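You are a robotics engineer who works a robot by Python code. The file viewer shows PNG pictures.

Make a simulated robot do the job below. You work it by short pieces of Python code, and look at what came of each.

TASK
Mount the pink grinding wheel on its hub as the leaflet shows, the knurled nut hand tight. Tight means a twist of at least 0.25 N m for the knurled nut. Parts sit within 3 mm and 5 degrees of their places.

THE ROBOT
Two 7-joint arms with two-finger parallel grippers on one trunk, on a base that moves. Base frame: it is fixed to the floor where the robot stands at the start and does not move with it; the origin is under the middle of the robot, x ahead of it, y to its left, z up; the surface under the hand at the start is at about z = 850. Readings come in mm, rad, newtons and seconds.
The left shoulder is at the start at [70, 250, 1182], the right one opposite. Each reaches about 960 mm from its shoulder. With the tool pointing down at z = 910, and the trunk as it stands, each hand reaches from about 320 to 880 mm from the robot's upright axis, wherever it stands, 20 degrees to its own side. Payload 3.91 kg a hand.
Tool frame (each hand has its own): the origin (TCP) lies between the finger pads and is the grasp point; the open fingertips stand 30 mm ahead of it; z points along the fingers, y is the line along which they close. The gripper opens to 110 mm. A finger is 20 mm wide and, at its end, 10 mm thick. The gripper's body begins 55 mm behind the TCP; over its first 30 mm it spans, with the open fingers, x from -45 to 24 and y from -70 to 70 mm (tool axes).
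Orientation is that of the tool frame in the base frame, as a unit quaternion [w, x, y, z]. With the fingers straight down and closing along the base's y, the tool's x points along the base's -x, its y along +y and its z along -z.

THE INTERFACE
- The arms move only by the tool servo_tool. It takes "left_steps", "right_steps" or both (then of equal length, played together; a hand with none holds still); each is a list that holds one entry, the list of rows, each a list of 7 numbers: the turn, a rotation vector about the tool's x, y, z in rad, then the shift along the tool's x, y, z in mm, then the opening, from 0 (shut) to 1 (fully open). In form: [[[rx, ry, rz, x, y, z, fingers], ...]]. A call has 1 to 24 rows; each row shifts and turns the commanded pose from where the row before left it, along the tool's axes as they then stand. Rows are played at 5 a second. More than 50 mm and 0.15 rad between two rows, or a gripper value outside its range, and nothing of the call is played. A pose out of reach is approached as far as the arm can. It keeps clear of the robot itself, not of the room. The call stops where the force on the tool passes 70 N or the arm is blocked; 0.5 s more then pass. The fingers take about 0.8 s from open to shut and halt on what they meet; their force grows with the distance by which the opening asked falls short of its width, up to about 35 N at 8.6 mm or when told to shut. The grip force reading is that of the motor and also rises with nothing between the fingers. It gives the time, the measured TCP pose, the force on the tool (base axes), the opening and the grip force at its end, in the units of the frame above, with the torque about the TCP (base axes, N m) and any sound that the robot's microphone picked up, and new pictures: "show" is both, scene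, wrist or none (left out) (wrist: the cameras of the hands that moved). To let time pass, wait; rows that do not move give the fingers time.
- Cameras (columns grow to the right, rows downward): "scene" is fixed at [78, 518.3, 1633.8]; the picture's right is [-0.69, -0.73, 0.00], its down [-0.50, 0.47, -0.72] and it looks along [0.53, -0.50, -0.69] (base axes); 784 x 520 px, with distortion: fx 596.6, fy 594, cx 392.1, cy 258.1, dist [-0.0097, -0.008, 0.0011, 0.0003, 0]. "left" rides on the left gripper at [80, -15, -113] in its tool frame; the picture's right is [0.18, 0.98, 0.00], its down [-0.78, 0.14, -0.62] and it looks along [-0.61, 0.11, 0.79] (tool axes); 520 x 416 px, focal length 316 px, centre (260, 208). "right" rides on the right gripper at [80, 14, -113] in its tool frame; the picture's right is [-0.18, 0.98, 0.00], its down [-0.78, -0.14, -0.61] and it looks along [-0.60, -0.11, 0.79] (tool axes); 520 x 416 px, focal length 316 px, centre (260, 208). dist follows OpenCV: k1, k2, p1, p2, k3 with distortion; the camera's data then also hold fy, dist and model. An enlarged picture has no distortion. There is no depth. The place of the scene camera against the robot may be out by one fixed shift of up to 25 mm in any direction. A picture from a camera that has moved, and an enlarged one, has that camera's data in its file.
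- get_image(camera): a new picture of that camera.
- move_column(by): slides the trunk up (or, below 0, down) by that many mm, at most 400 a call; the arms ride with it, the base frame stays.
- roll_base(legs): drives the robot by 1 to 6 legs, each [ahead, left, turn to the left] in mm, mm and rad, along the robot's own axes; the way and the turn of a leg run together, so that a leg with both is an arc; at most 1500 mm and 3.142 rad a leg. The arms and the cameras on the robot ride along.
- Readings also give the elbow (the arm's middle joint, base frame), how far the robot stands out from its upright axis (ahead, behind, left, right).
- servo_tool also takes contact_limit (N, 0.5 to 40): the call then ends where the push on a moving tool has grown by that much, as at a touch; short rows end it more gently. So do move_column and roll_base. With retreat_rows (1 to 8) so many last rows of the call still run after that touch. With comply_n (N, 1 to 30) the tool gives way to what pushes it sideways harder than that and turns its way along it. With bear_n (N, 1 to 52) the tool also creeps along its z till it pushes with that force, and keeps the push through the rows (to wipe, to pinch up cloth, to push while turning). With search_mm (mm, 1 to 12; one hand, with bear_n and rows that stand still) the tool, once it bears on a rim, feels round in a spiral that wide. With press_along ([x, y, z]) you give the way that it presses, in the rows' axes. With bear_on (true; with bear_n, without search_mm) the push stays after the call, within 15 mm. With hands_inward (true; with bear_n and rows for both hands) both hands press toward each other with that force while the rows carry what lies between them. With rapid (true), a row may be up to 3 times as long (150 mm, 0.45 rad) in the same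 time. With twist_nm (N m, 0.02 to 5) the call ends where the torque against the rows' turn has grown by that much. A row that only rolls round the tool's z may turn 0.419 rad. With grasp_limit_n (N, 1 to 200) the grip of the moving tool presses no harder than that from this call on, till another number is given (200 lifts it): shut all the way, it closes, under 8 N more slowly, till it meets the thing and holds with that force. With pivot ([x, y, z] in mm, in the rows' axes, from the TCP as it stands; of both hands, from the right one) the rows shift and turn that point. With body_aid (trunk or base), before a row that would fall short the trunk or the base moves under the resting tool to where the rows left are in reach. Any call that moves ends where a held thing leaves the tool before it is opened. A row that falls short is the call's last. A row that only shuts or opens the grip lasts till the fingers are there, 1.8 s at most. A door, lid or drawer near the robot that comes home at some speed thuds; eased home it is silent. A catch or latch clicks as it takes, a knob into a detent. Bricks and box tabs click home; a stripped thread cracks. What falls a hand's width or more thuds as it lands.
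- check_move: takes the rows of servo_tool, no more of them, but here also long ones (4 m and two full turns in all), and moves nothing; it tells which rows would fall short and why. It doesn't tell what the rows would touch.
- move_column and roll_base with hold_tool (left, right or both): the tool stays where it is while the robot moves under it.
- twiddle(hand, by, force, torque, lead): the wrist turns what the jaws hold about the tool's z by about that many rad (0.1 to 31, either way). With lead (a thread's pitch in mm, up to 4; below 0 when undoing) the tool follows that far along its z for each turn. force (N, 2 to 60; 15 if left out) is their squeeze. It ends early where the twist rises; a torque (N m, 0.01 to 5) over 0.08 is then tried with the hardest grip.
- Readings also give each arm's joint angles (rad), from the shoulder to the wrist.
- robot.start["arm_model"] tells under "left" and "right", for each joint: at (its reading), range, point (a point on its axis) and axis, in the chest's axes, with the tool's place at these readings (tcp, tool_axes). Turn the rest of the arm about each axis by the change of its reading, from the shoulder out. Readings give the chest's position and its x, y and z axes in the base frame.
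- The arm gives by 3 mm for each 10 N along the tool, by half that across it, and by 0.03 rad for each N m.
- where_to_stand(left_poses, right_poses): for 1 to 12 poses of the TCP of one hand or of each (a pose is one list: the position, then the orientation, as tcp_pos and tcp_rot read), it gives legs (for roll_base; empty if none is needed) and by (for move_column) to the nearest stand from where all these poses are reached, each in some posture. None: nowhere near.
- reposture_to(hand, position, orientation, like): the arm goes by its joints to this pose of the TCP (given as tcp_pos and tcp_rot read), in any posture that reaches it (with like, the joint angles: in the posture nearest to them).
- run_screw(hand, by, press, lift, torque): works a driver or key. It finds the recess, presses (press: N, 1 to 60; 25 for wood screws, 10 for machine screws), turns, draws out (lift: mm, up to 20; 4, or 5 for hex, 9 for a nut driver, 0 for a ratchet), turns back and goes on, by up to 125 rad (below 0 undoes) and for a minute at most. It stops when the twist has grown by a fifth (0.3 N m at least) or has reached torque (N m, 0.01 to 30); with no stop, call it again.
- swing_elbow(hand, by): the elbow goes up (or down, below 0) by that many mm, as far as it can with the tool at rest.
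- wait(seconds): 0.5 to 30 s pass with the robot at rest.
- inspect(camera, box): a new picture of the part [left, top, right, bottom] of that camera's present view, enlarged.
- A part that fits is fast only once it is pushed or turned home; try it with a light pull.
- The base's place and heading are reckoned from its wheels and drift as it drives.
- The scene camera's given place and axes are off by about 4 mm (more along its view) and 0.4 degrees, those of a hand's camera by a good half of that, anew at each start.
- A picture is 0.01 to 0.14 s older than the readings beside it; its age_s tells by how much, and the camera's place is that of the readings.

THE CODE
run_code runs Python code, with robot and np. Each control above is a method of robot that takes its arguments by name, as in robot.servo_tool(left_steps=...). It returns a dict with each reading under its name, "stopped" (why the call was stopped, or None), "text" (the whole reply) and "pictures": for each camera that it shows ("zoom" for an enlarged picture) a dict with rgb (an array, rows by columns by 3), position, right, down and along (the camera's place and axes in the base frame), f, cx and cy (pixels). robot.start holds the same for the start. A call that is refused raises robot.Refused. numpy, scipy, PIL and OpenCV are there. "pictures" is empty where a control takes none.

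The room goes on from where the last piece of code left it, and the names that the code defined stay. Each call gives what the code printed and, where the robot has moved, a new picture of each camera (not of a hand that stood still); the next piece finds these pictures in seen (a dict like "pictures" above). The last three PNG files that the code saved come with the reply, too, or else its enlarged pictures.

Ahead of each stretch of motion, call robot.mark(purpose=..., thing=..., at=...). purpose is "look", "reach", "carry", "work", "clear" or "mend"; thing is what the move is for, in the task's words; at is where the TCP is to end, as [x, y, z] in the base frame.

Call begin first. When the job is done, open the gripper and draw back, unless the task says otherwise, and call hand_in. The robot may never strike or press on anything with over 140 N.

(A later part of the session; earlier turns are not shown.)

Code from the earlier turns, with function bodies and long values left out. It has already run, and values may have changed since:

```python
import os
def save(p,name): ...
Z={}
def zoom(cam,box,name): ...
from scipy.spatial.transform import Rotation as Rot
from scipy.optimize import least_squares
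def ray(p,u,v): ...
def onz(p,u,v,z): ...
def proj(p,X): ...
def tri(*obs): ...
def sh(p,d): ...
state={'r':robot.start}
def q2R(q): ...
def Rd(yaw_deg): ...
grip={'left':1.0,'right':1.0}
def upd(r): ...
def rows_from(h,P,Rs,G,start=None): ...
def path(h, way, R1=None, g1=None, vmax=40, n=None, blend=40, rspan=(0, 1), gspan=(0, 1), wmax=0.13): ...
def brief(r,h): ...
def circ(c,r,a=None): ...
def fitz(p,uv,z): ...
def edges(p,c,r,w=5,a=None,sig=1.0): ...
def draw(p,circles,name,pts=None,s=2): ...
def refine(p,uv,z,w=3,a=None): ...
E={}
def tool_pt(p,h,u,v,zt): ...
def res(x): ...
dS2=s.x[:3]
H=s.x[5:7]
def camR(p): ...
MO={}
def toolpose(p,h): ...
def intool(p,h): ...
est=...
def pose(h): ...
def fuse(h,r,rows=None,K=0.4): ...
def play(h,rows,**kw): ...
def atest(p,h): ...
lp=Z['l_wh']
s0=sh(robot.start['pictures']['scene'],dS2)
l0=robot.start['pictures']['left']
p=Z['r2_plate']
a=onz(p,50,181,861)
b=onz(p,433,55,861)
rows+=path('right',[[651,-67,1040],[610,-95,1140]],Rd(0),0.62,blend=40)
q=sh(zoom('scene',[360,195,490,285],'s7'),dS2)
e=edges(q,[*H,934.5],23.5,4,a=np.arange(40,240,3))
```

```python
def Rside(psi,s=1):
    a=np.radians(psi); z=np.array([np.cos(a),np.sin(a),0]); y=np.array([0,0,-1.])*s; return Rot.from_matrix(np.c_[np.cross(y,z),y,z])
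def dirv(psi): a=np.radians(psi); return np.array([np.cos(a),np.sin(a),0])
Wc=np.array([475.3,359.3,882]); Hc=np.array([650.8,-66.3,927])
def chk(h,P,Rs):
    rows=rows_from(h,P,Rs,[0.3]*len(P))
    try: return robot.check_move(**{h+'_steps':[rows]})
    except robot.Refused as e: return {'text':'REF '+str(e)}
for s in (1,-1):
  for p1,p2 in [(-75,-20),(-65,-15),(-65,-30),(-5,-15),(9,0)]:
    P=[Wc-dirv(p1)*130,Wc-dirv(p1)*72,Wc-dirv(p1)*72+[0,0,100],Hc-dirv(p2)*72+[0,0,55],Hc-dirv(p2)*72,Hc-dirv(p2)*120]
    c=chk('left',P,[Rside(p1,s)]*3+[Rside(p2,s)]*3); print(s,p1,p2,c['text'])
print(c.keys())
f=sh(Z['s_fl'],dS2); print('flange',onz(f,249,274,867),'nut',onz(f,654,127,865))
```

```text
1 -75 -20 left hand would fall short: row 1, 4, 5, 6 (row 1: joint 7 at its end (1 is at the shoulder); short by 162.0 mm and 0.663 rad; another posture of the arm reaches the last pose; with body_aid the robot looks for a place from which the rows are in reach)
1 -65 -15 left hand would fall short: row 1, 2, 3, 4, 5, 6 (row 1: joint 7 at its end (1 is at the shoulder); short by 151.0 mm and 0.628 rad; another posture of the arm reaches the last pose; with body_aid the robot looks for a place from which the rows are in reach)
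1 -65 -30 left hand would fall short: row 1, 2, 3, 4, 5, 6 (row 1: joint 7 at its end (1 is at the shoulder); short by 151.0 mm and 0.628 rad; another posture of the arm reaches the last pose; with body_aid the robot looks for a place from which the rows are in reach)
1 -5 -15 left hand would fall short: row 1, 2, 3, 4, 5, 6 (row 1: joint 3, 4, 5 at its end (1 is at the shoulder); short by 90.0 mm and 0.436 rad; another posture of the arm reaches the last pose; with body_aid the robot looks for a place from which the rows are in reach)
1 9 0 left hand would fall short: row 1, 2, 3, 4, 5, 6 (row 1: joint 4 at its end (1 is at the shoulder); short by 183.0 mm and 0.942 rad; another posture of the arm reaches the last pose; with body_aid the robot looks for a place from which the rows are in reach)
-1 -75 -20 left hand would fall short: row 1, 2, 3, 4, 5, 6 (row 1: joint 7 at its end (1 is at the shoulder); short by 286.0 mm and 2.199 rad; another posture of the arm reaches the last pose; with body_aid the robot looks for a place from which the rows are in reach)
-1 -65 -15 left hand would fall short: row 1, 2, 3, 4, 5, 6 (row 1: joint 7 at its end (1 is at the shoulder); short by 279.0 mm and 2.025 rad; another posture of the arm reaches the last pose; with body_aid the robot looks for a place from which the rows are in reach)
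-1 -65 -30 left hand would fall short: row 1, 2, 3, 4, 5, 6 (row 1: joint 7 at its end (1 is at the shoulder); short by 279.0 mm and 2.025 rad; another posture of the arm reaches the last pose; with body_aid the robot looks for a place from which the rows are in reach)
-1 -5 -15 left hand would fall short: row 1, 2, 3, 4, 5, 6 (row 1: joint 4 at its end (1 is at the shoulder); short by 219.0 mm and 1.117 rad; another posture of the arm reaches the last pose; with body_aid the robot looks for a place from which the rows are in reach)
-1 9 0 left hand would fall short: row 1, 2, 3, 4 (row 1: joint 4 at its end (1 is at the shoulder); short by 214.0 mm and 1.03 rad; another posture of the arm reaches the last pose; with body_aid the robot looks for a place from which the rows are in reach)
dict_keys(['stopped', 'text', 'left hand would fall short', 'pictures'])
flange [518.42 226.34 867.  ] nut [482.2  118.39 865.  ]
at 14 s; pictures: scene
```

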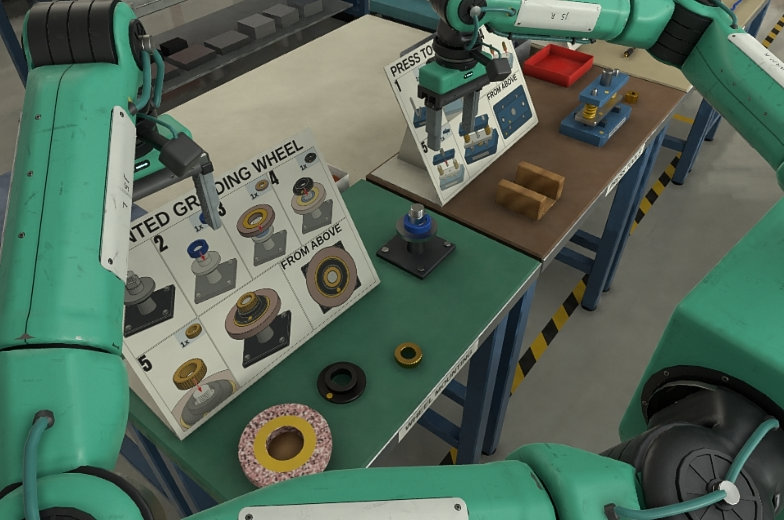

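```python
AM=robot.start['arm_model']
def fk(h,q,chest=None):
    m=AM[h]; R=np.eye(3); t=np.zeros(3); pts=[]
    for i in range(7):
        p=np.array(m['point'][i]); a=np.array(m['axis'][i]); pts.append(R@p+t)
        Ri=Rot.from_rotvec(a/np.linalg.norm(a)*(q[i]-m['at'][i])).as_matrix(); t=R@(p-Ri@p)+t; R=R@Ri
    C=np.array(state['r']['chest axes']).T; c=np.array(state['r']['chest position'])+(0 if chest is None else np.array(chest))
    return C@(R@np.array(m['tcp'])+t)+c, Rot.from_matrix(C@R@np.array(m['tool_axes']).T), np.array(pts)@C.T+c
def ik(h,P,R,q0,chest=None,w=3,qr=None):
    lo,hi=np.array(AM[h]['range']).T; q0=np.clip(q0,lo+1e-3,hi-1e-3); qr=q0 if qr is None else qr
    def f(q):
        p,r,_=fk(h,q,chest); return np.r_[p-P,300*(r*R.inv()).as_rotvec(),w*(q-qr)]
    s=least_squares(f,q0,bounds=(lo,hi),max_nfev=40); return s.x,np.linalg.norm(s.fun[:6])
qL=np.array(state['r']['left_joint angles']); print(fk('left',qL)[0],fk('right',state['r']['right_joint angles'])[0])
rng=np.random.default_rng(0)
for nm,c,ps in [('pick',Wc,(-75,-60,-10)),('hub',Hc,(-35,-20,-5))]:
  for psi in ps:
    for s in (1,-1):
      out=[]
      for q0 in ([1,1,-1.4,1.5,-1.3,1,-2.5],[1,1,-1.4,1.5,0,1,0],[1,.5,-1.4,1.5,0,-1,2],[1,.5,-1.4,1.5,0,-1,-1.5]):
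        q,e=ik('left',c-dirv(psi)*72,Rside(psi,s),np.array(q0,float))
        if e<2: out.append((q,fk('left',q)[2][3]))
      for q,el in out[:3]: print(nm,psi,s,q,el.round())
```

```text
[ 565.21  393.51 1235.87] [ 605.24  -95.75 1142.44]
pick -75 1 [-0.06  0.56  0.42  1.54 -1.02  1.68 -3.  ] [ 68. 468. 848.]
pick -75 1 [ 0.98  1.41 -1.74  1.54  0.21  1.25  2.34] [ 138.  641. 1134.]
pick -75 1 [ 0.81  1.41 -1.53  1.54  0.17  1.25  2.38] [ 131.  641. 1126.]
pick -75 -1 [ 0.81  1.41 -1.54  1.54  0.18  1.25 -0.77] [ 131.  641. 1127.]
pick -75 -1 [ 0.75  1.41 -1.46  1.54  0.16  1.24 -0.75] [ 128.  641. 1124.]
pick -75 -1 [ 1.25  1.39 -2.05  1.54 -2.86 -1.26  2.29] [ 150.  640. 1147.]
pick -60 1 [-0.26  0.52  0.49  1.74 -1.02  1.38 -3.  ] [ -1. 456. 848.]
pick -60 1 [ 0.83  1.51 -1.66  1.74  0.45  1.03  2.13] [ 100.  648. 1153.]
pick -60 1 [ 0.74  1.51 -1.57  1.74  0.45  1.03  2.14] [  98.  648. 1152.]
pick -60 -1 [ 0.76  1.51 -1.59  1.73  0.45  1.03 -1.01] [  99.  648. 1152.]
pick -60 -1 [ 0.73  1.51 -1.56  1.73  0.45  1.03 -1.  ] [  98.  648. 1152.]
pick -60 -1 [ 0.89  1.51 -1.73  1.74 -2.68 -1.03  2.13] [ 101.  648. 1154.]
pick -10 1 [ 0.54  1.48 -1.66  2.25 -1.37 -1.13 -2.34] [  96.  646. 1136.]
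pick -10 1 [ 0.59  1.48 -1.72  2.25  1.77  1.14  0.81] [  98.  646. 1136.]
pick -10 1 [-0.74  0.52  0.23  2.25  0.06  0.05  2.05] [-149.  451.  915.]
pick -10 -1 [-0.73  0.49  0.25  2.25 -0.51  0.06 -0.54] [-150.  442.  910.]
pick -10 -1 [ 0.66  1.48 -1.79  2.25 -1.37 -1.14  0.81] [ 100.  646. 1138.]
pick -10 -1 [ 0.63  1.48 -1.75  2.25 -1.37 -1.14  0.81] [  99.  646. 1137.]
hub -35 1 [ 0.93  0.55 -1.54  1.91 -0.72 -0.78 -3.  ] [352. 442. 974.]
hub -35 1 [ 0.97  0.55 -1.58  1.91  2.42  0.8   0.17] [359. 442. 983.]
hub -35 1 [ 0.37  0.34 -0.85  1.91 -0.35 -0.45  2.39] [221. 370. 833.]
hub -35 -1 [ 0.6   0.48 -1.14  1.91 -0.6  -0.58 -0.26] [282. 419. 889.]
hub -35 -1 [ 1.47  0.4  -2.19  1.91 -0.67 -1.13  0.64] [ 441.  392. 1134.]
hub -35 -1 [ 0.28  0.26 -0.72  1.91 -0.15 -0.42 -1.05] [192. 338. 813.]
hub -20 1 [ 1.02  0.41 -1.69  1.91 -0.64 -1.23 -3.  ] [389. 389. 986.]
hub -20 1 [ 0.73  0.39 -1.36  1.91  2.42  1.05 -0.11] [325. 384. 906.]
hub -20 1 [ 0.56  0.34 -1.17  1.91 -0.74 -0.93  2.87] [281. 367. 864.]
hub -20 -1 [ 0.53  0.33 -1.13  1.91 -0.75 -0.9  -0.31] [270. 361. 856.]
hub -20 -1 [ 1.51  0.2  -2.25  1.91 -0.38 -1.5   0.63] [ 464.  314. 1149.]
hub -20 -1 [ 0.4   0.26 -0.98  1.91 -0.74 -0.79 -0.46] [231. 335. 827.]
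hub -5 1 [ 1.06  0.23 -1.75  1.82 -0.56 -1.59 -3.  ] [412. 321. 989.]
hub -5 1 [ 0.51  0.16 -1.15  1.82  2.24  1.19 -0.31] [270. 296. 840.]
hub -5 1 [ 0.66  0.21 -1.32  1.82 -0.82 -1.32  2.95] [315. 316. 874.]
hub -5 -1 [ 1.79 -0.28 -2.56  1.82 -2.86  1.73 -2.06] [ 446.  129. 1250.]
hub -5 -1 [ 0.46  0.14 -1.1   1.82 -0.93 -1.14 -0.35] [254. 287. 830.]
hub -5 -1 [ 1.49  0.04 -2.22  1.82 -0.14 -1.77  0.62] [ 468.  249. 1141.]
at 14 s; pictures: none, as the robot has not moved
```

```python
def jpath(h,qa,qb,P1,R1,us):
    P0,R0=pose(h); pa,ra,_=fk(h,qa); pb,rb,_=fk(h,qb); P=[];Rs=[]
    for u in us:
        p,r,_=fk(h,qa+(qb-qa)*u); P.append(p+(1-u)*(P0-pa)+u*(P1-pb)); Rs.append(Rot.from_rotvec((1-u)*(R0*ra.inv()).as_rotvec()+u*(R1*rb.inv()).as_rotvec())*r)
    return P,Rs
for s,p1,q0 in [(-1,-70,[0.9,1.4,-1.6,1.6,0.3,1.1,-0.9]),(1,-8,[0.54,1.48,-1.66,2.25,-1.37,-1.13,-2.34])]:
    Pp=Wc-dirv(p1)*125; qb,e=ik('left',Pp,Rside(p1,s),np.array(q0)); print(s,p1,qb,e)
    P,Rs=jpath('left',qL,qb,Pp,Rside(p1,s),np.linspace(0,1,9)[1:]); print(np.array(P).round().tolist())
    for p2 in (-55,-45,-35,-25):
        PP=P+[Wc-dirv(p1)*72,Wc-dirv(p1)*72+[0,0,100],Hc-dirv(p2)*72+[0,0,55],Hc-dirv(p2)*72,Hc-dirv(p2)*120]
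        print('  ',p2,chk('left',PP,Rs+[Rside(p1,s)]*2+[Rside(p2,s)]*3)['text'])
q=sh(zoom('scene',[370,0,570,160],'s8'),dS2)
P,R=est['right']
pts=[P+R.apply([x,y,z]) for x in (-45,24) for y in (-70,70) for z in np.arange(-130,-54,5)]
draw(q,[],'o1',proj(q,np.array(pts)))
```

```text
-1 -70 [ 0.85  1.49 -1.65  1.52  0.26  1.3  -0.84] 0.011035179665423342
[[557.0, 389.0, 1162.0], [536.0, 383.0, 1102.0], [514.0, 379.0, 1055.0], [494.0, 381.0, 1017.0], [477.0, 390.0, 984.0], [464.0, 408.0, 952.0], [451.0, 437.0, 919.0], [433.0, 477.0, 882.0]]
   -55 every row is in reach
   -45 every row is in reach
   -35 every row is in reach
   -25 every row is in reach
1 -8 [ 0.46  1.53 -1.73  2.3  -1.46 -1.27 -2.34] 0.00878106576300496
[[606.0, 362.0, 1127.0], [617.0, 331.0, 1033.0], [606.0, 305.0, 958.0], [575.0, 290.0, 904.0], [532.0, 288.0, 872.0], [479.0, 303.0, 859.0], [419.0, 333.0, 863.0], [352.0, 377.0, 882.0]]
   -55 every row is in reach
   -45 every row is in reach
   -35 every row is in reach
   -25 every row is in reach
s8 3.22 times; it has an f, cx and cy of its own (521, 784, 3)
at 14 s; pictures: scene, s8.png, o1.png
```

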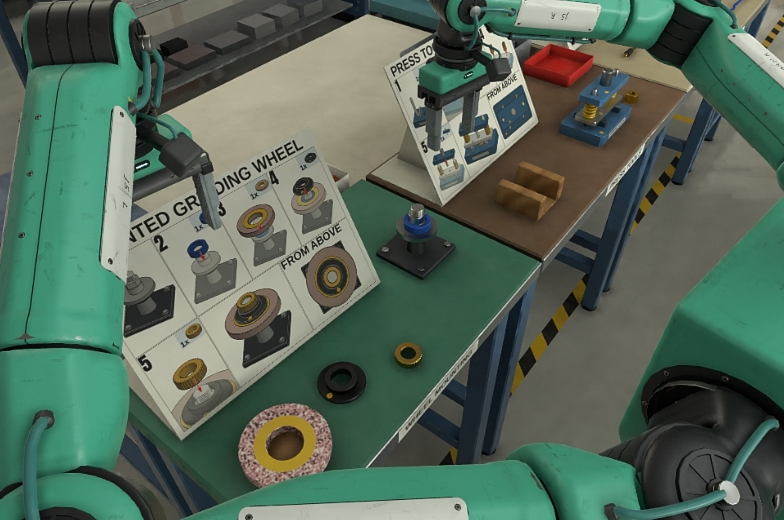

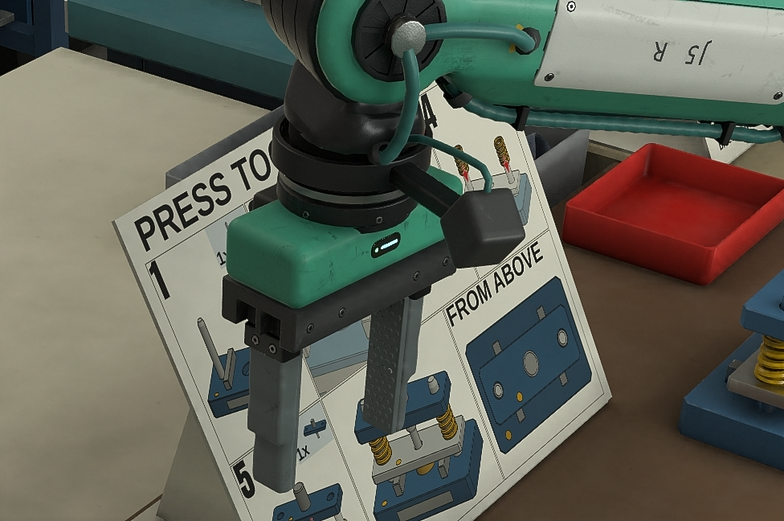

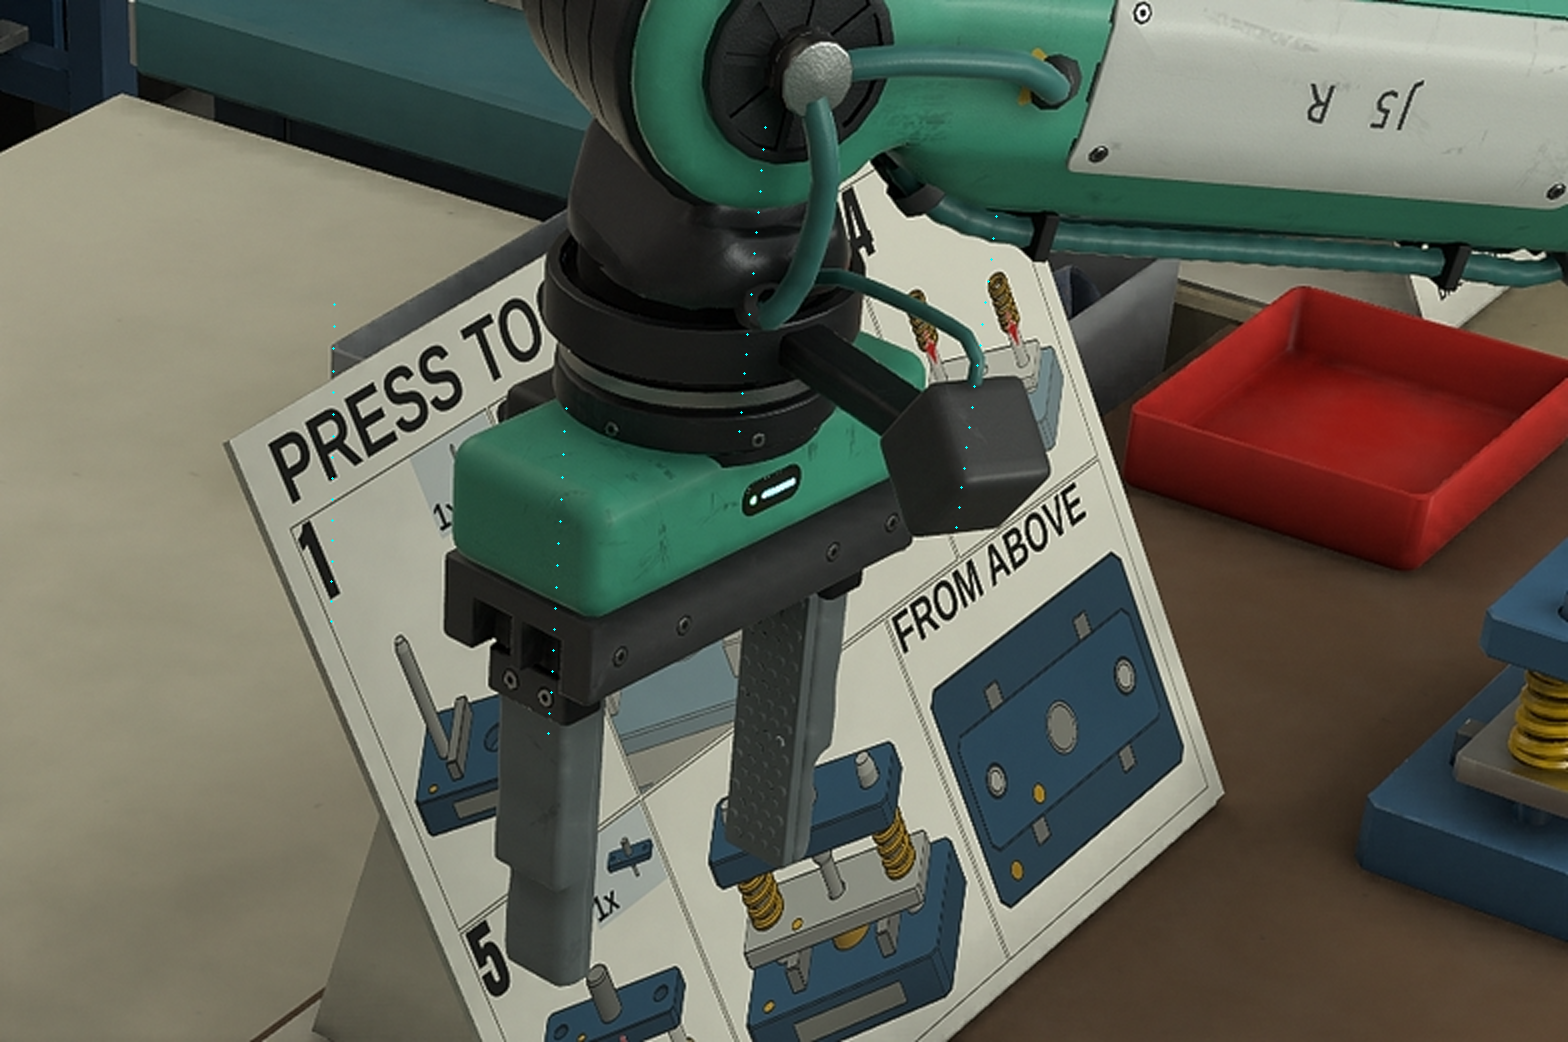

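```python
def handpts(gap):
    g=gap/2
    pts=[[x,s*(g+t),z] for x in(-10,10) for s in(-1,1) for t,z in[(0,30),(10,30),(15,5),(15,-25),(15,-55)]]
    pts+=[[x,y,z] for x in(-45,24) for y in(-60,0,60) for z in(-55,-105)]
    pts+=[[80+x,-15+y,-120+z] for x in(-22,22) for y in(-22,22) for z in(-25,25)]
    pts+=[[x,y,-190+z] for x in(-50,50) for y in(-50,50) for z in(-40,45)]
    return np.array(pts,float)
n9=dirv(9.2); m9=dirv(99.2)
def clear(P,R,gap):
    X=P+R.apply(handpts(gap))
    a=np.maximum(0,-(X-[388.9,291.2,0])@n9); b=np.maximum(0,(X-[516,463,0])@m9); tb=np.sqrt(a*a+b*b+np.maximum(0,X[:,2]-851)**2)
    wh=np.hypot(np.maximum(0,np.linalg.norm(X[:,:2]-Wc[:2],axis=1)-62.5),np.maximum(0,X[:,2]-892))
    lf=np.hypot(np.maximum(0,(-(X-[600,454,0])@n9+(X[:,2]-851)*0.46)*0.9),np.maximum(0,np.maximum((X-[600,454,0])@m9,-(X-[637,38,0])@m9)))
    return tb.min(),wh.min(),lf.min()
def prof(n,a=2.5,b=3.5):
    w=np.array([min(1,(i+0.6)/a,(n-i-0.4)/b) for i in range(n)]); return np.cumsum(w)/w.sum()
psi1=-70; Pp=Wc-dirv(psi1)*128+[0,0,4]; qb,e=ik('left',Pp,Rside(psi1,-1),np.array([0.9,1.4,-1.6,1.6,0.3,1.1,-0.9]))
uu=np.linspace(0,1,201); P,Rs=jpath('left',qL,qb,Pp,Rside(psi1,-1),uu); P=np.array(P)
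P0=pose('left')[0]
# keep the joint path's turn, but take the TCP along a near-straight line
ang=np.r_[0,np.cumsum([(Rs[i].inv()*Rs[i+1]).magnitude() for i in range(200)])]; print(ang[-1])
n=24; s=prof(n,1.6,2.0); idx=[int(np.argmin(abs(ang-ang[-1]*t))) for t in s]
us=np.interp(s*ang[-1],ang,uu); Pj,Rj=jpath('left',qL,qb,Pp,Rside(psi1,-1),us)
PP=[0.3*pj+0.7*(P0+(Pp-P0)*t) for pj,t in zip(Pj,s)]; G=1+(0.26-1)*np.clip(s/0.8,0,1)
rows=rows_from('left',PP,Rj,G); A=np.array(rows); print(np.linalg.norm(A[:,:3],axis=1).max(),np.linalg.norm(A[:,3:6],axis=1).max())
for p_,r_,g_ in zip(PP,Rj,G): print(p_.round(),np.round(clear(p_,r_,g_*110)))
print(robot.check_move(left_steps=[rows])['text'])
```

```text
3.4517402118925866
0.15358141331205172 21.243567914096186
[ 568.  396. 1226.] [342. 307. 164.]
[ 562.  398. 1206.] [317. 283. 158.]
[ 556.  400. 1186.] [294. 259. 153.]
[ 549.  402. 1168.] [274. 237. 141.]
[ 542.  403. 1150.] [257. 218. 128.]
[ 535.  406. 1133.] [241. 201. 111.]
[ 528.  408. 1117.] [228. 187.  99.]
[ 522.  410. 1101.] [216. 175.  91.]
[ 515.  413. 1086.] [206. 165.  86.]
[ 508.  416. 1071.] [196. 155.  84.]
[ 502.  419. 1057.] [179. 138.  87.]
[ 496.  422. 1042.] [161. 122.  92.]
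[ 490.  426. 1028.] [137. 107.  97.]
[ 484.  429. 1014.] [115.  92. 104.]
[ 478.  434. 1000.] [ 96.  78. 103.]
[473. 438. 986.] [ 80.  64. 104.]
[467. 443. 973.] [ 69.  51. 107.]
[462. 448. 959.] [ 63.  38. 113.]
[456. 454. 944.] [ 62.  26. 121.]
[450. 459. 930.] [ 48.  16. 131.]
[444. 466. 916.] [ 35.  18. 140.]
[438. 472. 902.] [ 26.  26. 139.]
[433. 477. 890.] [ 15.  33. 139.]
[432. 480. 886.] [ 11.  36. 139.]
every row is in reach
at 14 s; pictures: scene
```

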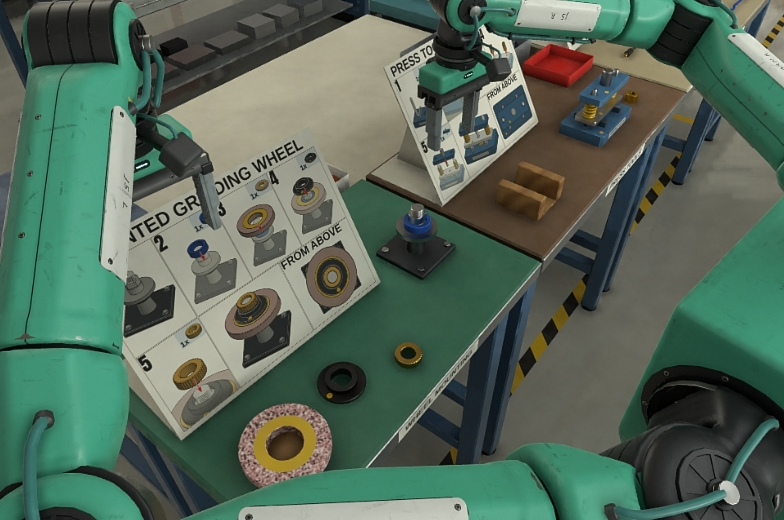

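```python
print(robot.check_move(right_steps=[[[0,0,3.0,150,0,0,0.62],[0,0,0,280,0,0,0.62]]])['text'])
print(robot.check_move(right_steps=[[[0,0,3.0,-150,0,0,0.62],[0,0,0,280,0,0,0.62]]])['text'])
n=24; s=prof(n,1.8,2.3); us=np.interp(s*ang[-1]*0.955,ang,uu); Pj,Rj=jpath('left',qL,qb,Pp,Rside(psi1,-1),us)
Pe=Wc-dirv(psi1)*132+[0,0,17]
PP=[0.2*(pj+(Pe-Pj[-1])*t)+0.8*(P0+(Pe-P0)*t) for pj,t in zip(Pj,s)]; G=1+(0.26-1)*np.clip(s/0.8,0,1)
rows=rows_from('left',PP,Rj,G); A=np.array(rows); print(np.linalg.norm(A[:,:3],axis=1).max(),np.linalg.norm(A[:,3:6],axis=1).max())
print(np.min([clear(p_,r_,g_*110) for p_,r_,g_ in zip(PP,Rj,G)],axis=0))
print(robot.check_move(left_steps=[rows])['text'])
```

```text
every row is in reach
right hand would fall short: row 2 (row 2: the arm is stretched; short by 229.0 mm and 0.0 rad; no clear posture reaches the last pose from here; it does with the base 300.0 mm ahead and 0.0 to the left; with body_aid the robot looks for a place from which the rows are in reach)
0.14862912673976295 19.021951055622704
[23.   27.2  89.37]
every row is in reach
at 14 s; pictures: scene
```

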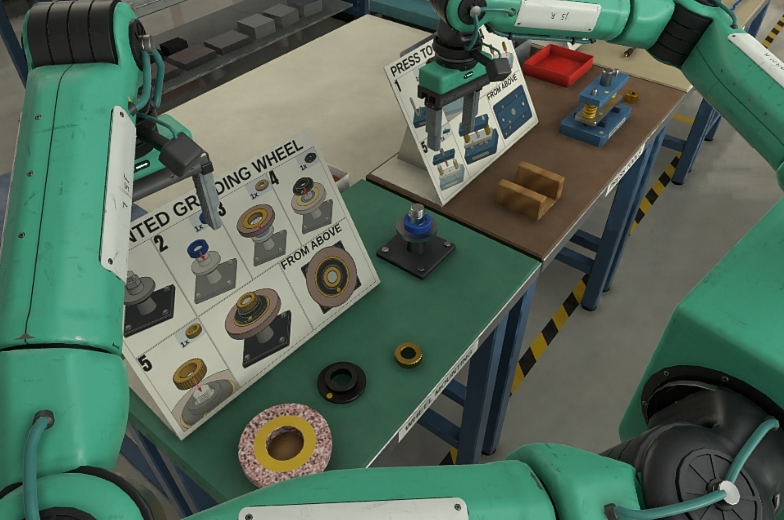

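```python
robot.mark(purpose='reach',thing='pink grinding wheel',at=(Wc-dirv(psi1)*72).round().tolist())
r=play('left',rows); print(r['left_joint angles'],r['left_elbow'],PP[-1])
print(proj(atest(robot.get_image(camera='left')['pictures']['left'],'left'),Wc))
```

```text
t 19.5 stop None | pos [430.1, 483.1, 900.1] eul [  90.41    7.47 -164.99] F [-0.8, 0.3, 0.7] T [-0.02, 0.01, -0.01] gap 27.6 gf 0.1
 est [430.32 482.82 899.26] [  90.37    7.49 -164.86] innov [ 0.42 -1.29  0.64] [-0.02  0.07 -0.33]
   left joints allow a turn about the tool's z of : [2.094, -3.84]
[1.299, 1.496, -2.073, 1.51, 0.225, 1.384, -0.929] [112.6, 648.9, 1159.0] [430.15 483.34 899.  ]
[[236.63  79.73]]
at 20 s; pictures: scene, left
```

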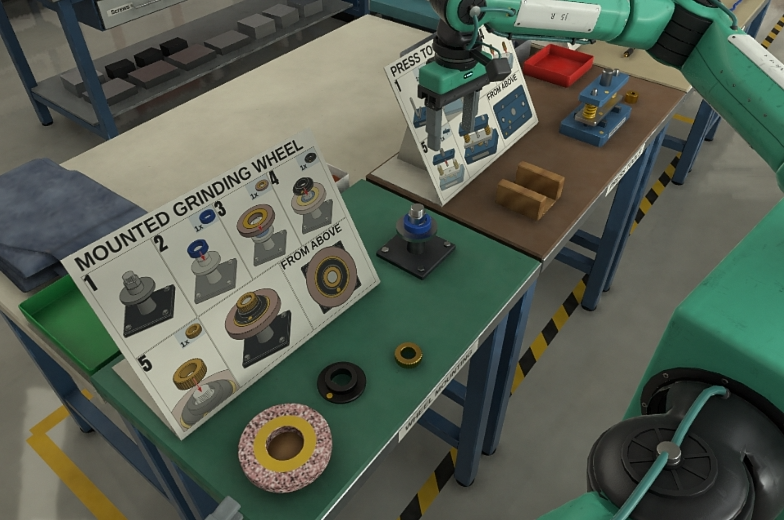

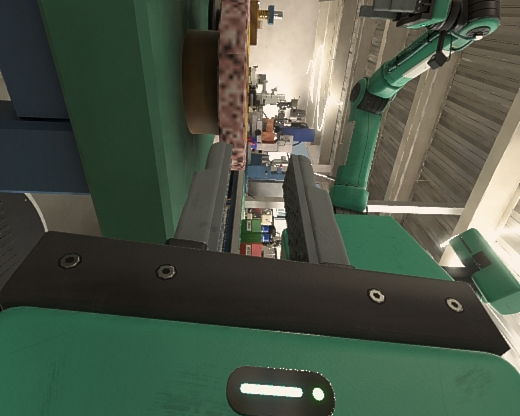

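```python
p=atest(zoom('left',[110,0,360,200],'l2'),'left'); print(p['position'])
draw(p,[([*Wc[:2],890],62.5),([*Wc[:2],874],62.5),([*Wc[:2],851],36)],'o1')
q=sh(zoom('scene',[200,395,385,520],'s9'),dS2)
P,R=est['left']; tips=np.array([P+R.apply([x,y,30]) for x in(-10,10) for y in (-15,15)])
draw(q,[([*Wc[:2],890],62.5),([*Wc[:2],874],62.5)],'o2',proj(q,tips))
os.remove('s9.png')
```

```text
l2 2.08 times; it has an f, cx and cy of its own (416, 520, 3)
[479.38 613.06 894.09]
s9 4.13 times; it has an f, cx and cy of its own (521, 784, 3)
at 20 s; pictures: l2.png, o1.png, o2.png
```

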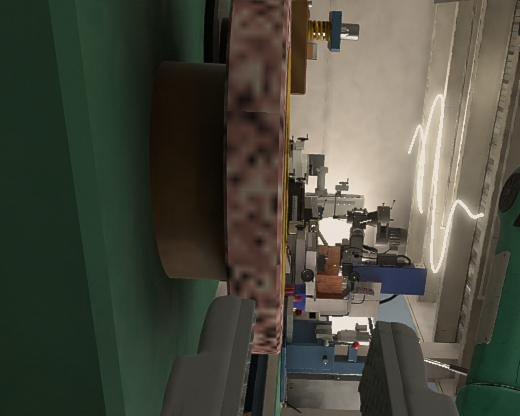

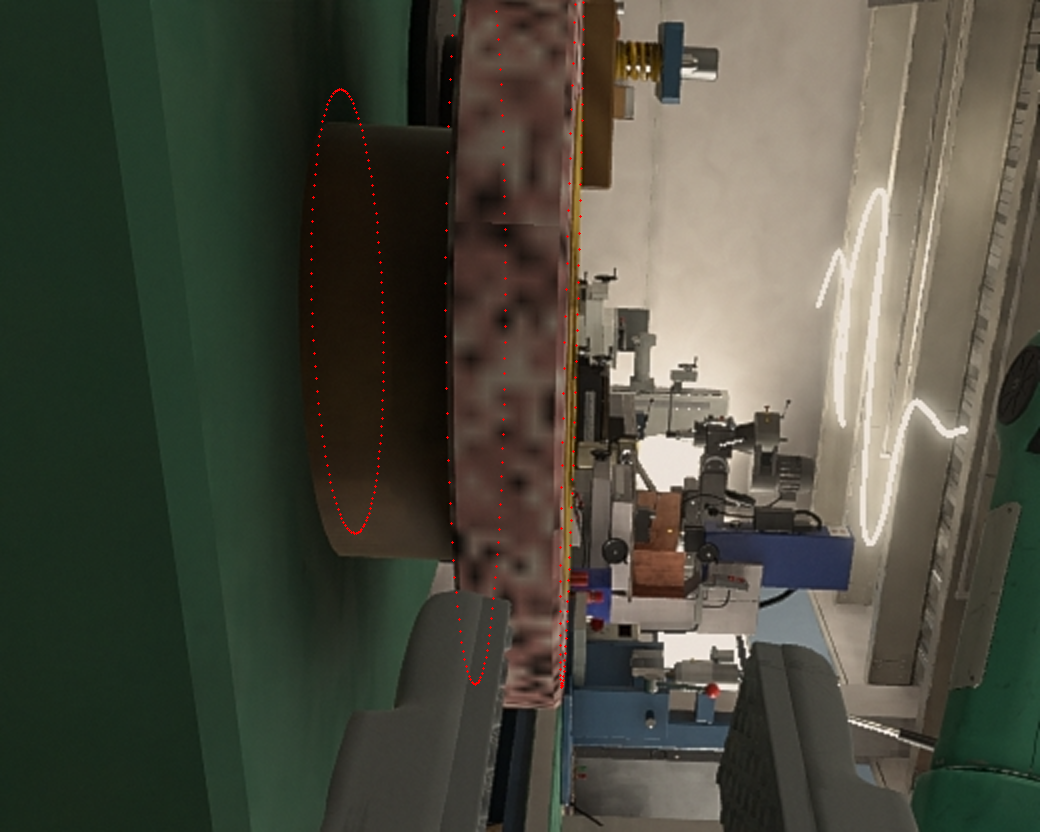

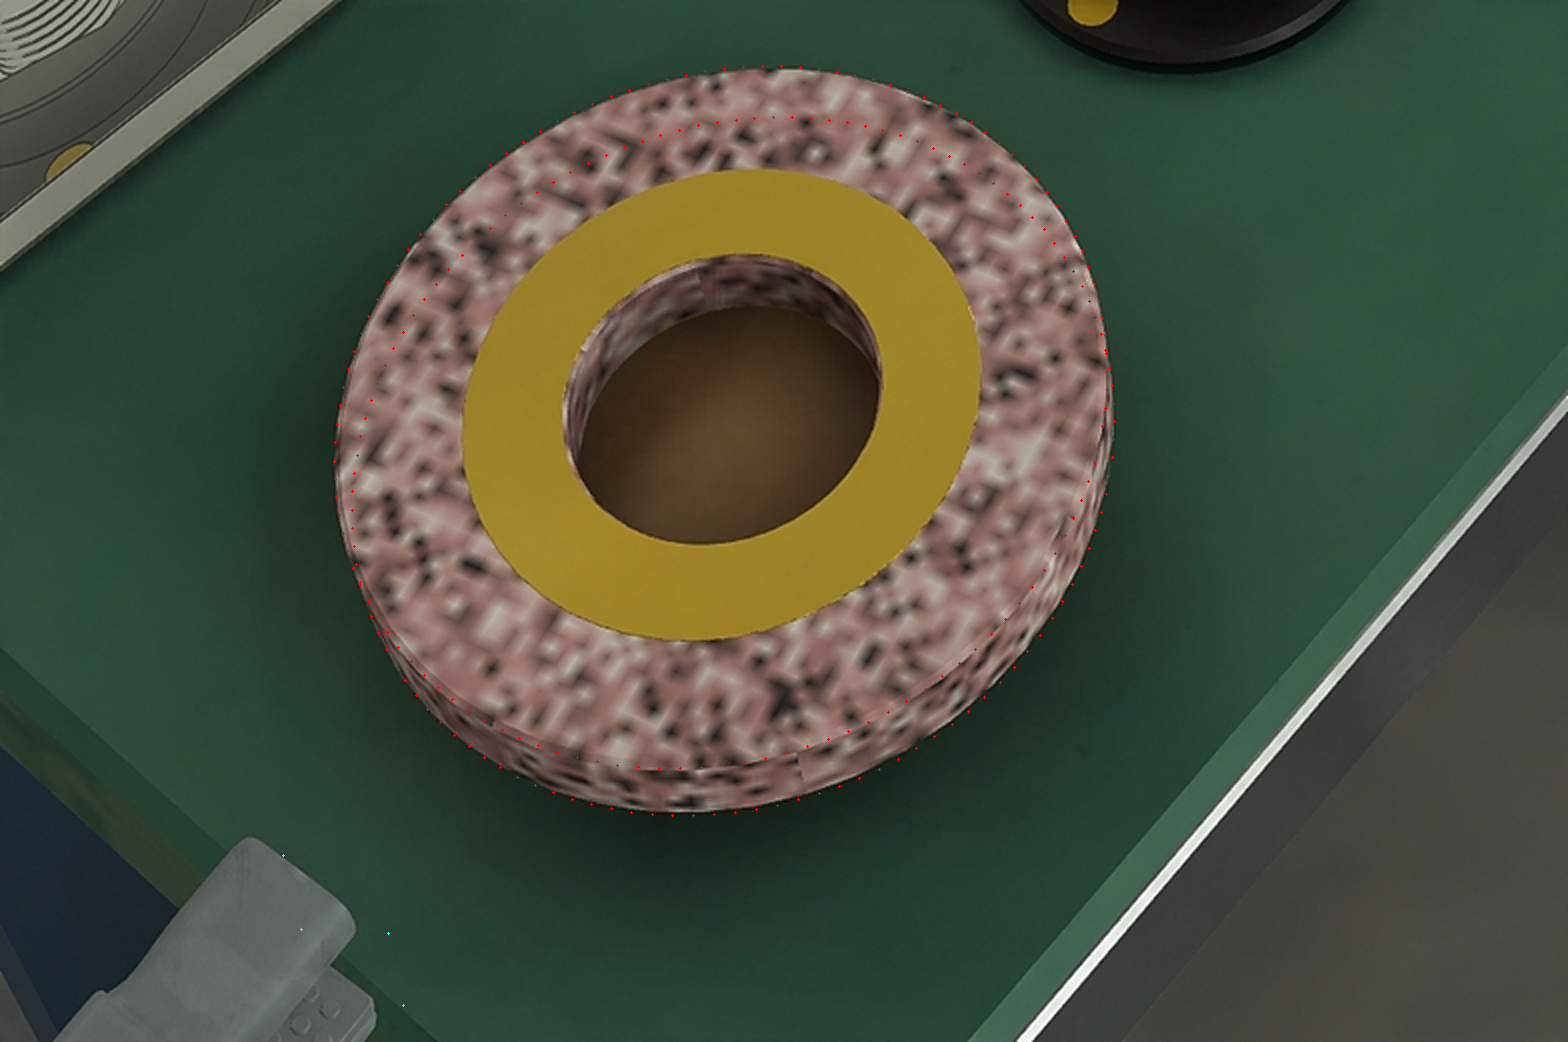

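```python
pt=intool(Z['l2'],'left')
for uv in [(510,601),(753,646),(719,775)]: print('tip in tool',onz(pt,uv[0]/2,uv[1]/2,30))
q=sh(Z['s9'],dS2); print(tips, proj(q,tips)*2)
d=onz(q,375/2,1006/2,tips[0][2])-tips[0]; print('scene offset',d)
p=atest(Z['l2'],'left')
def az(u,v): o,dd=ray(p,u/2,v/2); return np.arctan2(dd[1],dd[0])
a1,a2,a3=az(400,124),az(400,559),az(530,708); ac=(a1+a2)/2; D=62.5/np.sin(abs(a3-ac)); print('dist',D,'puck r',D*np.sin(abs(a1-a2)/2),p['position'][:2]+D*np.array([np.cos(ac),np.sin(ac)]))
D=257.5; c=p['position'][:2]+D*np.array([np.cos(ac),np.sin(ac)]); print(c)
for nm,u,v,rr in [('under',447,358,62.5),('top',566,358,62.5),('table',299,340,35)]:
    o,dd=ray(p,u/2,v/2); print(nm,o[2]+dd[2]/np.hypot(*dd[:2])*(D-rr))
```

```text
tip in tool [  7.24 -15.46  30.  ]
tip in tool [ 6.49 14.46 30.  ]
tip in tool [-12.72  14.56  30.  ]
[[430.47 451.69 883.27]
 [426.65 450.85 913.02]
 [449.61 456.86 885.88]
 [445.79 456.03 915.62]] [[ 402.53 1004.31]
 [ 387.54  932.89]
 [ 300.17  928.17]
 [ 282.17  854.99]]
scene offset [2.62 3.17 0.  ]
dist 254.94938023727917 puck r 36.07119234664125 [470.67 358.25]
[470.58 355.71]
under 873.8726586786316
top 890.2593974542756
table 847.9796794606042
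at 20 s; pictures: none, as the robot has not moved
```

```python
Wc=np.array([473,356.2,882.8]); camoff={'left':np.array([2.9,0.5,0]),'right':np.zeros(3)}
def atest(p,h):
    P,R=est[h]; q=dict(p); M=(R*MO[h][1]).as_matrix(); q.update(position=P+R.apply(MO[h][0]+camoff[h]),right=M[:,0],down=M[:,1],along=M[:,2]); return q
rows=path('left',[Wc-dirv(psi1)*112,Wc-dirv(psi1)*71.5],Rside(psi1,-1),0.22,vmax=5,blend=8,rspan=(0,0.4),gspan=(0,0.01))
print(len(rows))
r=play('left',rows,contact_limit=5)
p=atest(zoom('left',[130,0,400,216],'l3'),'left')
draw(p,[([*Wc[:2],890.8],62.5),([*Wc[:2],874.8],62.5),([*Wc[:2],850],36)],'o1')
zoom('scene',[200,395,385,520],'s10'); os.remove('l3.png')
```

```text
16
t 23.0 stop None | pos [448.2, 424.1, 883.6] eul [  90.12   -0.27 -159.88] F [-0.1, -0.1, 0.6] T [0.02, 0.01, 0.01] gap 23.8 gf 0.0
 est [448.21 423.11 883.03] [  90.02   -0.11 -159.98] innov [-0.84 -0.7   0.57] [-0.14  0.24  0.06]
   left joints allow a turn about the tool's z of : [2.094, -3.84]
l3 1.93 times; it has an f, cx and cy of its own (416, 520, 3)
s10 4.13 times; it has an f, cx and cy of its own (521, 784, 3)
at 23 s; pictures: scene, left, o1.png, s10.png
```

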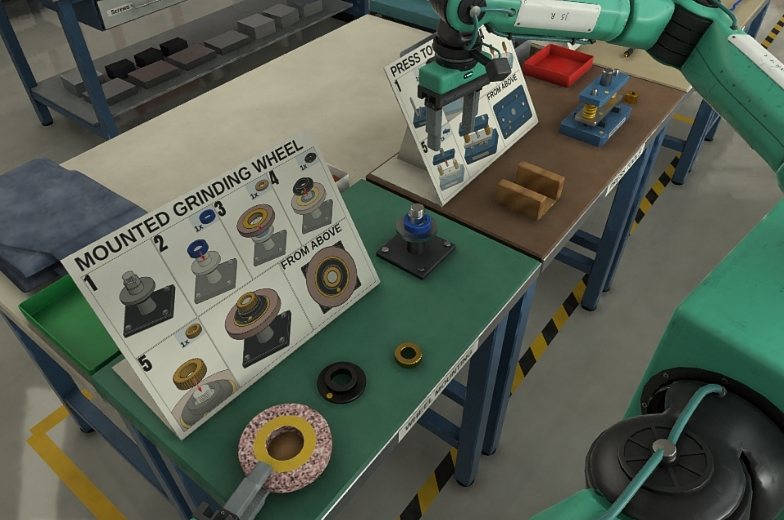

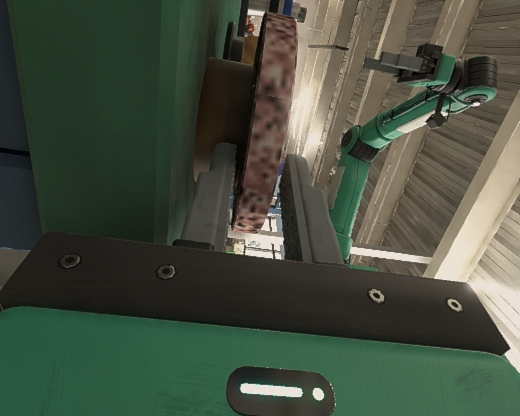

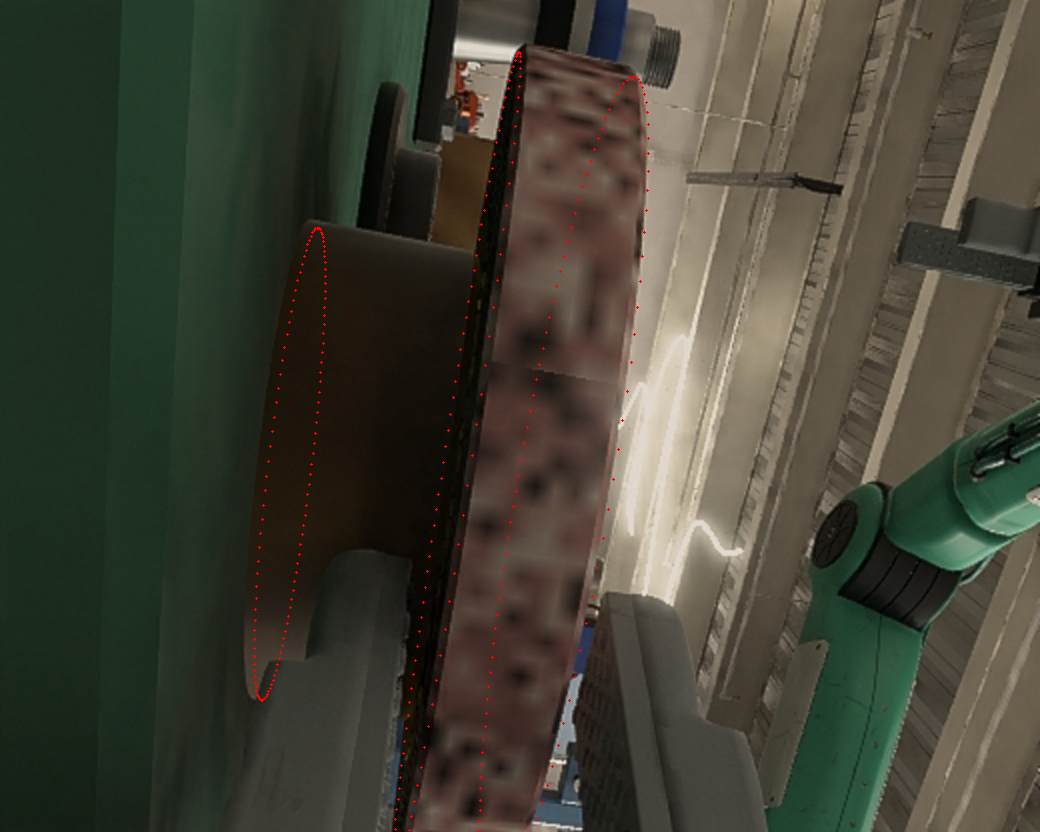

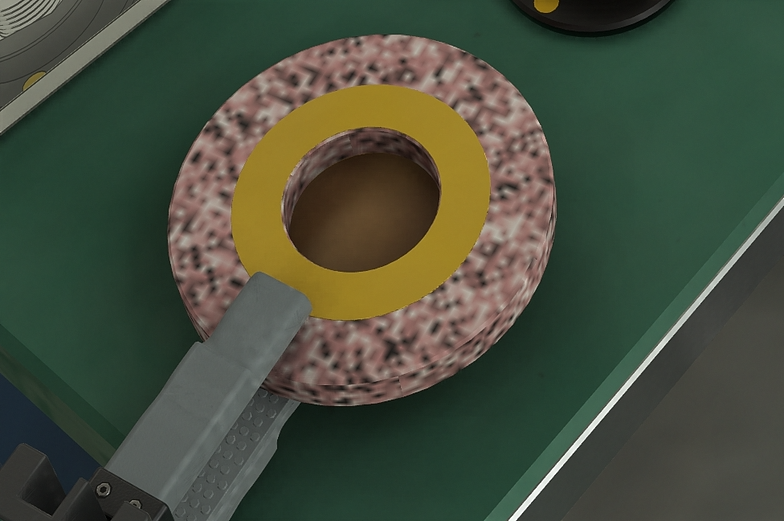

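```python
r=play('left',[[0,0,0,0,-0.4,0,0.0]],grasp_limit_n=200)
if 11<r['left_finger_gap']<18:
    robot.mark(purpose='carry',thing='pink grinding wheel',at=(Hc-dirv(-40)*71.3).round().tolist())
    r=play('left',path('left',[est['left'][0]+[0,0,15]],Rside(psi1,-1),vmax=6))
p=atest(zoom('left',[110,0,420,248],'l4'),'left')
P,R=est['left']; c=P+R.apply([0,0,71.3])
draw(p,[(c+[0,0,8],62.5),(c-[0,0,8],62.5)],'o1'); os.remove('l4.png')
```

```text
t 23.5 stop None | pos [448.4, 424.4, 883.1] eul [  90.21   -0.2  -159.97] F [0.5, 0.0, 0.4] T [-0.01, -0.07, 0.01] gap 16.7 gf 34.9
 est [448.07 423.05 882.75] [  90.06   -0.16 -159.99] innov [-0.36 -0.15  0.3 ] [-0.14  0.08 -0.04]
   left joints allow a turn about the tool's z of : [2.094, -3.84]
t 24.8 stop None | pos [447.2, 422.8, 897.5] eul [  89.64   -0.18 -159.88] F [0.2, -0.5, -4.2] T [0.25, 0.05, -0.01] gap 16.8 gf 34.9
 est [447.77 423.18 897.58] [  89.85   -0.05 -159.97] innov [-0.75  0.32 -0.44] [0.31 0.26 0.08]
   left joints allow a turn about the tool's z of : [2.094, -3.84]
l4 1.68 times; it has an f, cx and cy of its own (416, 520, 3)
at 25 s; pictures: scene, left, o1.png
```

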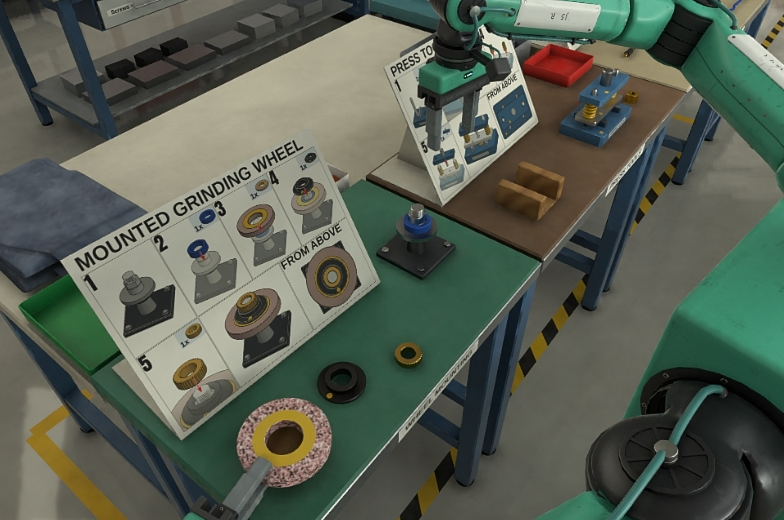

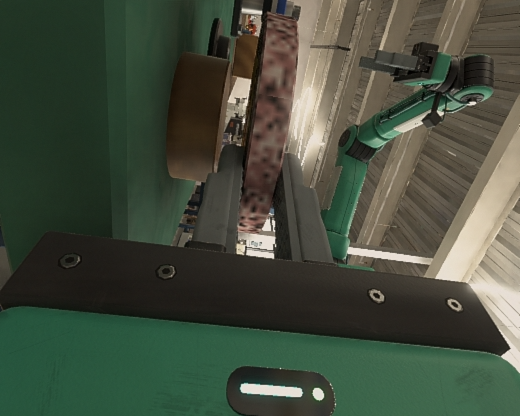

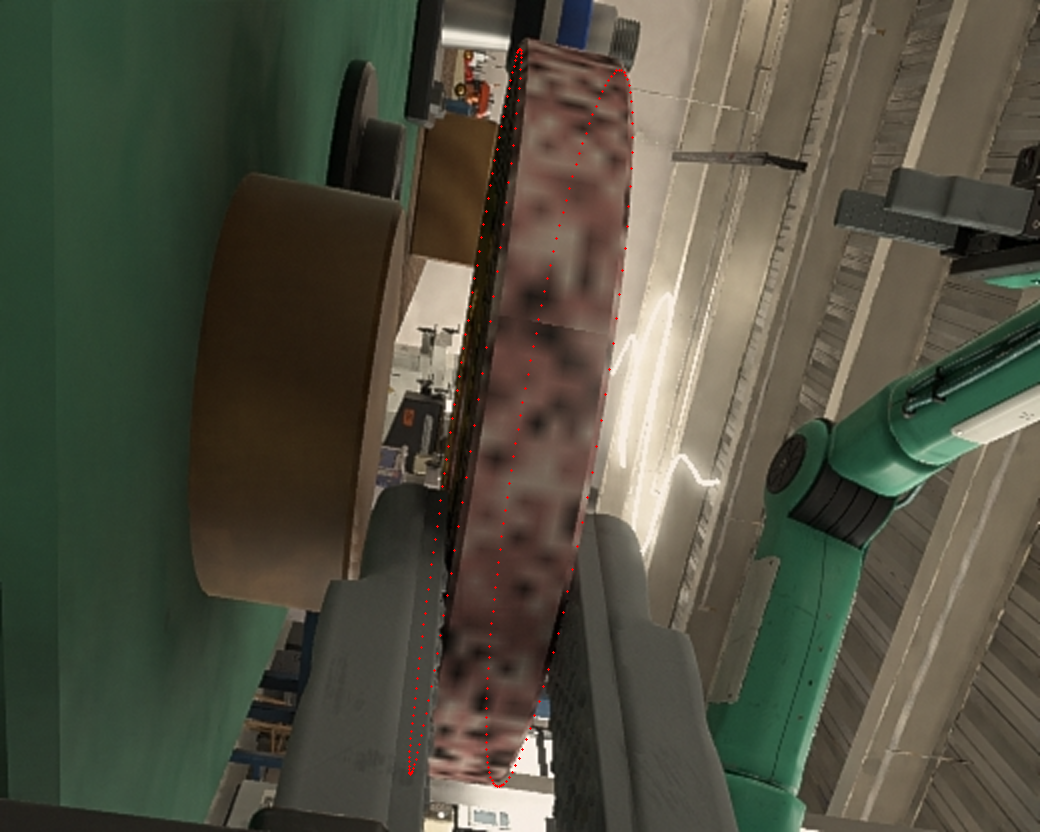

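```python
psi2=-36; P0,R0=est['left']; T2=Hc-dirv(psi2)*71.3
rows=path('left',[[P0[0]+3,P0[1]-25,975],[530,110,988],[T2[0],T2[1],981]],Rside(psi2,-1),vmax=38,blend=70,rspan=(0.12,0.95))
p_,R_=P0,R0; cl=[]
for w in rows:
    p_=p_+R_.apply(w[3:6]); R_=R_*Rot.from_rotvec(w[:3]); c=p_+R_.apply([0,0,71.3]); X=circ(c-[0,0,8],62.5)
    lf=np.hypot(np.maximum(0,(-(X-[600,454,0])@n9+(X[:,2]-851)*0.46)*0.9),np.maximum(0,-(X-[637,38,0])@m9)).min()
    cl.append([*p_,clear(p_,R_,17)[0],clear(p_,R_,17)[2],lf])
print(np.array(cl).round())
c=robot.check_move(left_steps=[rows+[[0,0,0,0,-55,0,0],[0,0,0,0,0,-50,0]]])['text']; print(c)
if c.startswith('every') and np.array(cl)[:,3:].min()>15:
    r=play('left',rows); print(r['left_joint angles'],r['left_elbow'])
    zoom('scene',[350,160,490,270],'s11'); zoom('right',[210,35,390,179],'r11')
```

```text
[[448. 420. 907.  14. 127.  91.]
 [449. 411. 933.  22. 126. 102.]
 [454. 388. 961.  50. 121. 111.]
 [463. 355. 975.  64. 113. 111.]
 [472. 319. 979.  68. 109. 106.]
 [482. 284. 980.  69. 112. 100.]
 [492. 248. 982.  71. 115.  94.]
 [502. 212. 983.  72. 118.  88.]
 [512. 176. 985.  74. 121.  83.]
 [522. 141. 986.  75. 123.  76.]
 [535. 106. 986.  75. 124.  67.]
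 [549.  71. 986.  75. 122.  57.]
 [564.  38. 984.  73. 115.  53.]
 [580.   4. 982.  71. 111.  58.]
 [589. -17. 981.  70. 111.  68.]
 [593. -24. 981.  70. 109.  72.]]
every row is in reach
at 25 s; pictures: scene
```

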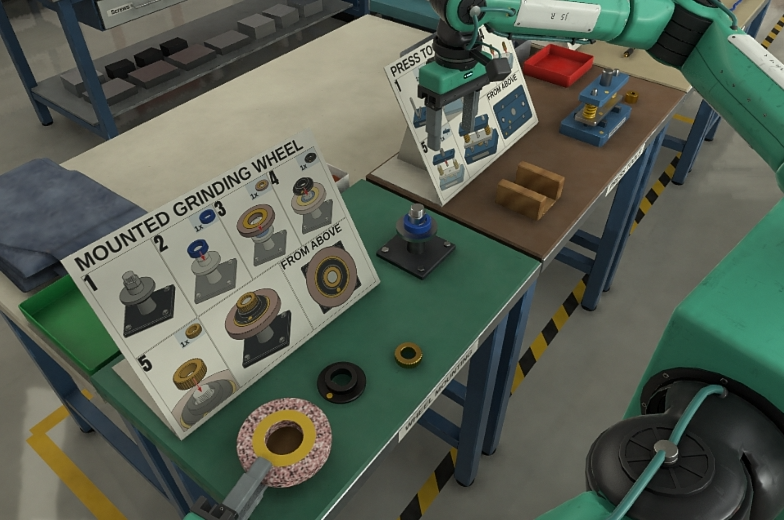

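```python
r=play('left',rows); print(r['left_joint angles'],r['left_elbow'],r['chest position'],r['right_tcp_pos'])
zoom('scene',[350,150,490,260],'s11'); zoom('right',[210,35,390,179],'r11'); zoom('left',[100,0,410,248],'l11');
```

```text
t 29.0 stop None | pos [594.3, -22.6, 980.5] eul [  89.89    0.15 -126.07] F [-0.5, -0.2, -3.2] T [0.14, 0.24, -0.02] gap 16.7 gf 35.2
 est [593.48 -23.99 980.94] [  89.94    0.05 -126.04] innov [ 0.91  1.   -0.15] [ 0.19  0.04 -0.09]
   left joints allow a turn about the tool's z of : [0.873, -6.283]
[1.347, 0.545, -1.888, 2.014, 2.552, 0.96, -2.782] [414.0, 440.0, 1096.1] [6.1, 0.7, 1181.9] [609.3, -97.2, 1139.8]
s11 4.70 times; it has an f, cx and cy of its own (521, 784, 3)
r11 2.89 times; it has an f, cx and cy of its own (416, 520, 3)
l11 1.68 times; it has an f, cx and cy of its own (416, 520, 3)
at 29 s; pictures: scene, left, s11.png, r11.png, l11.png
```

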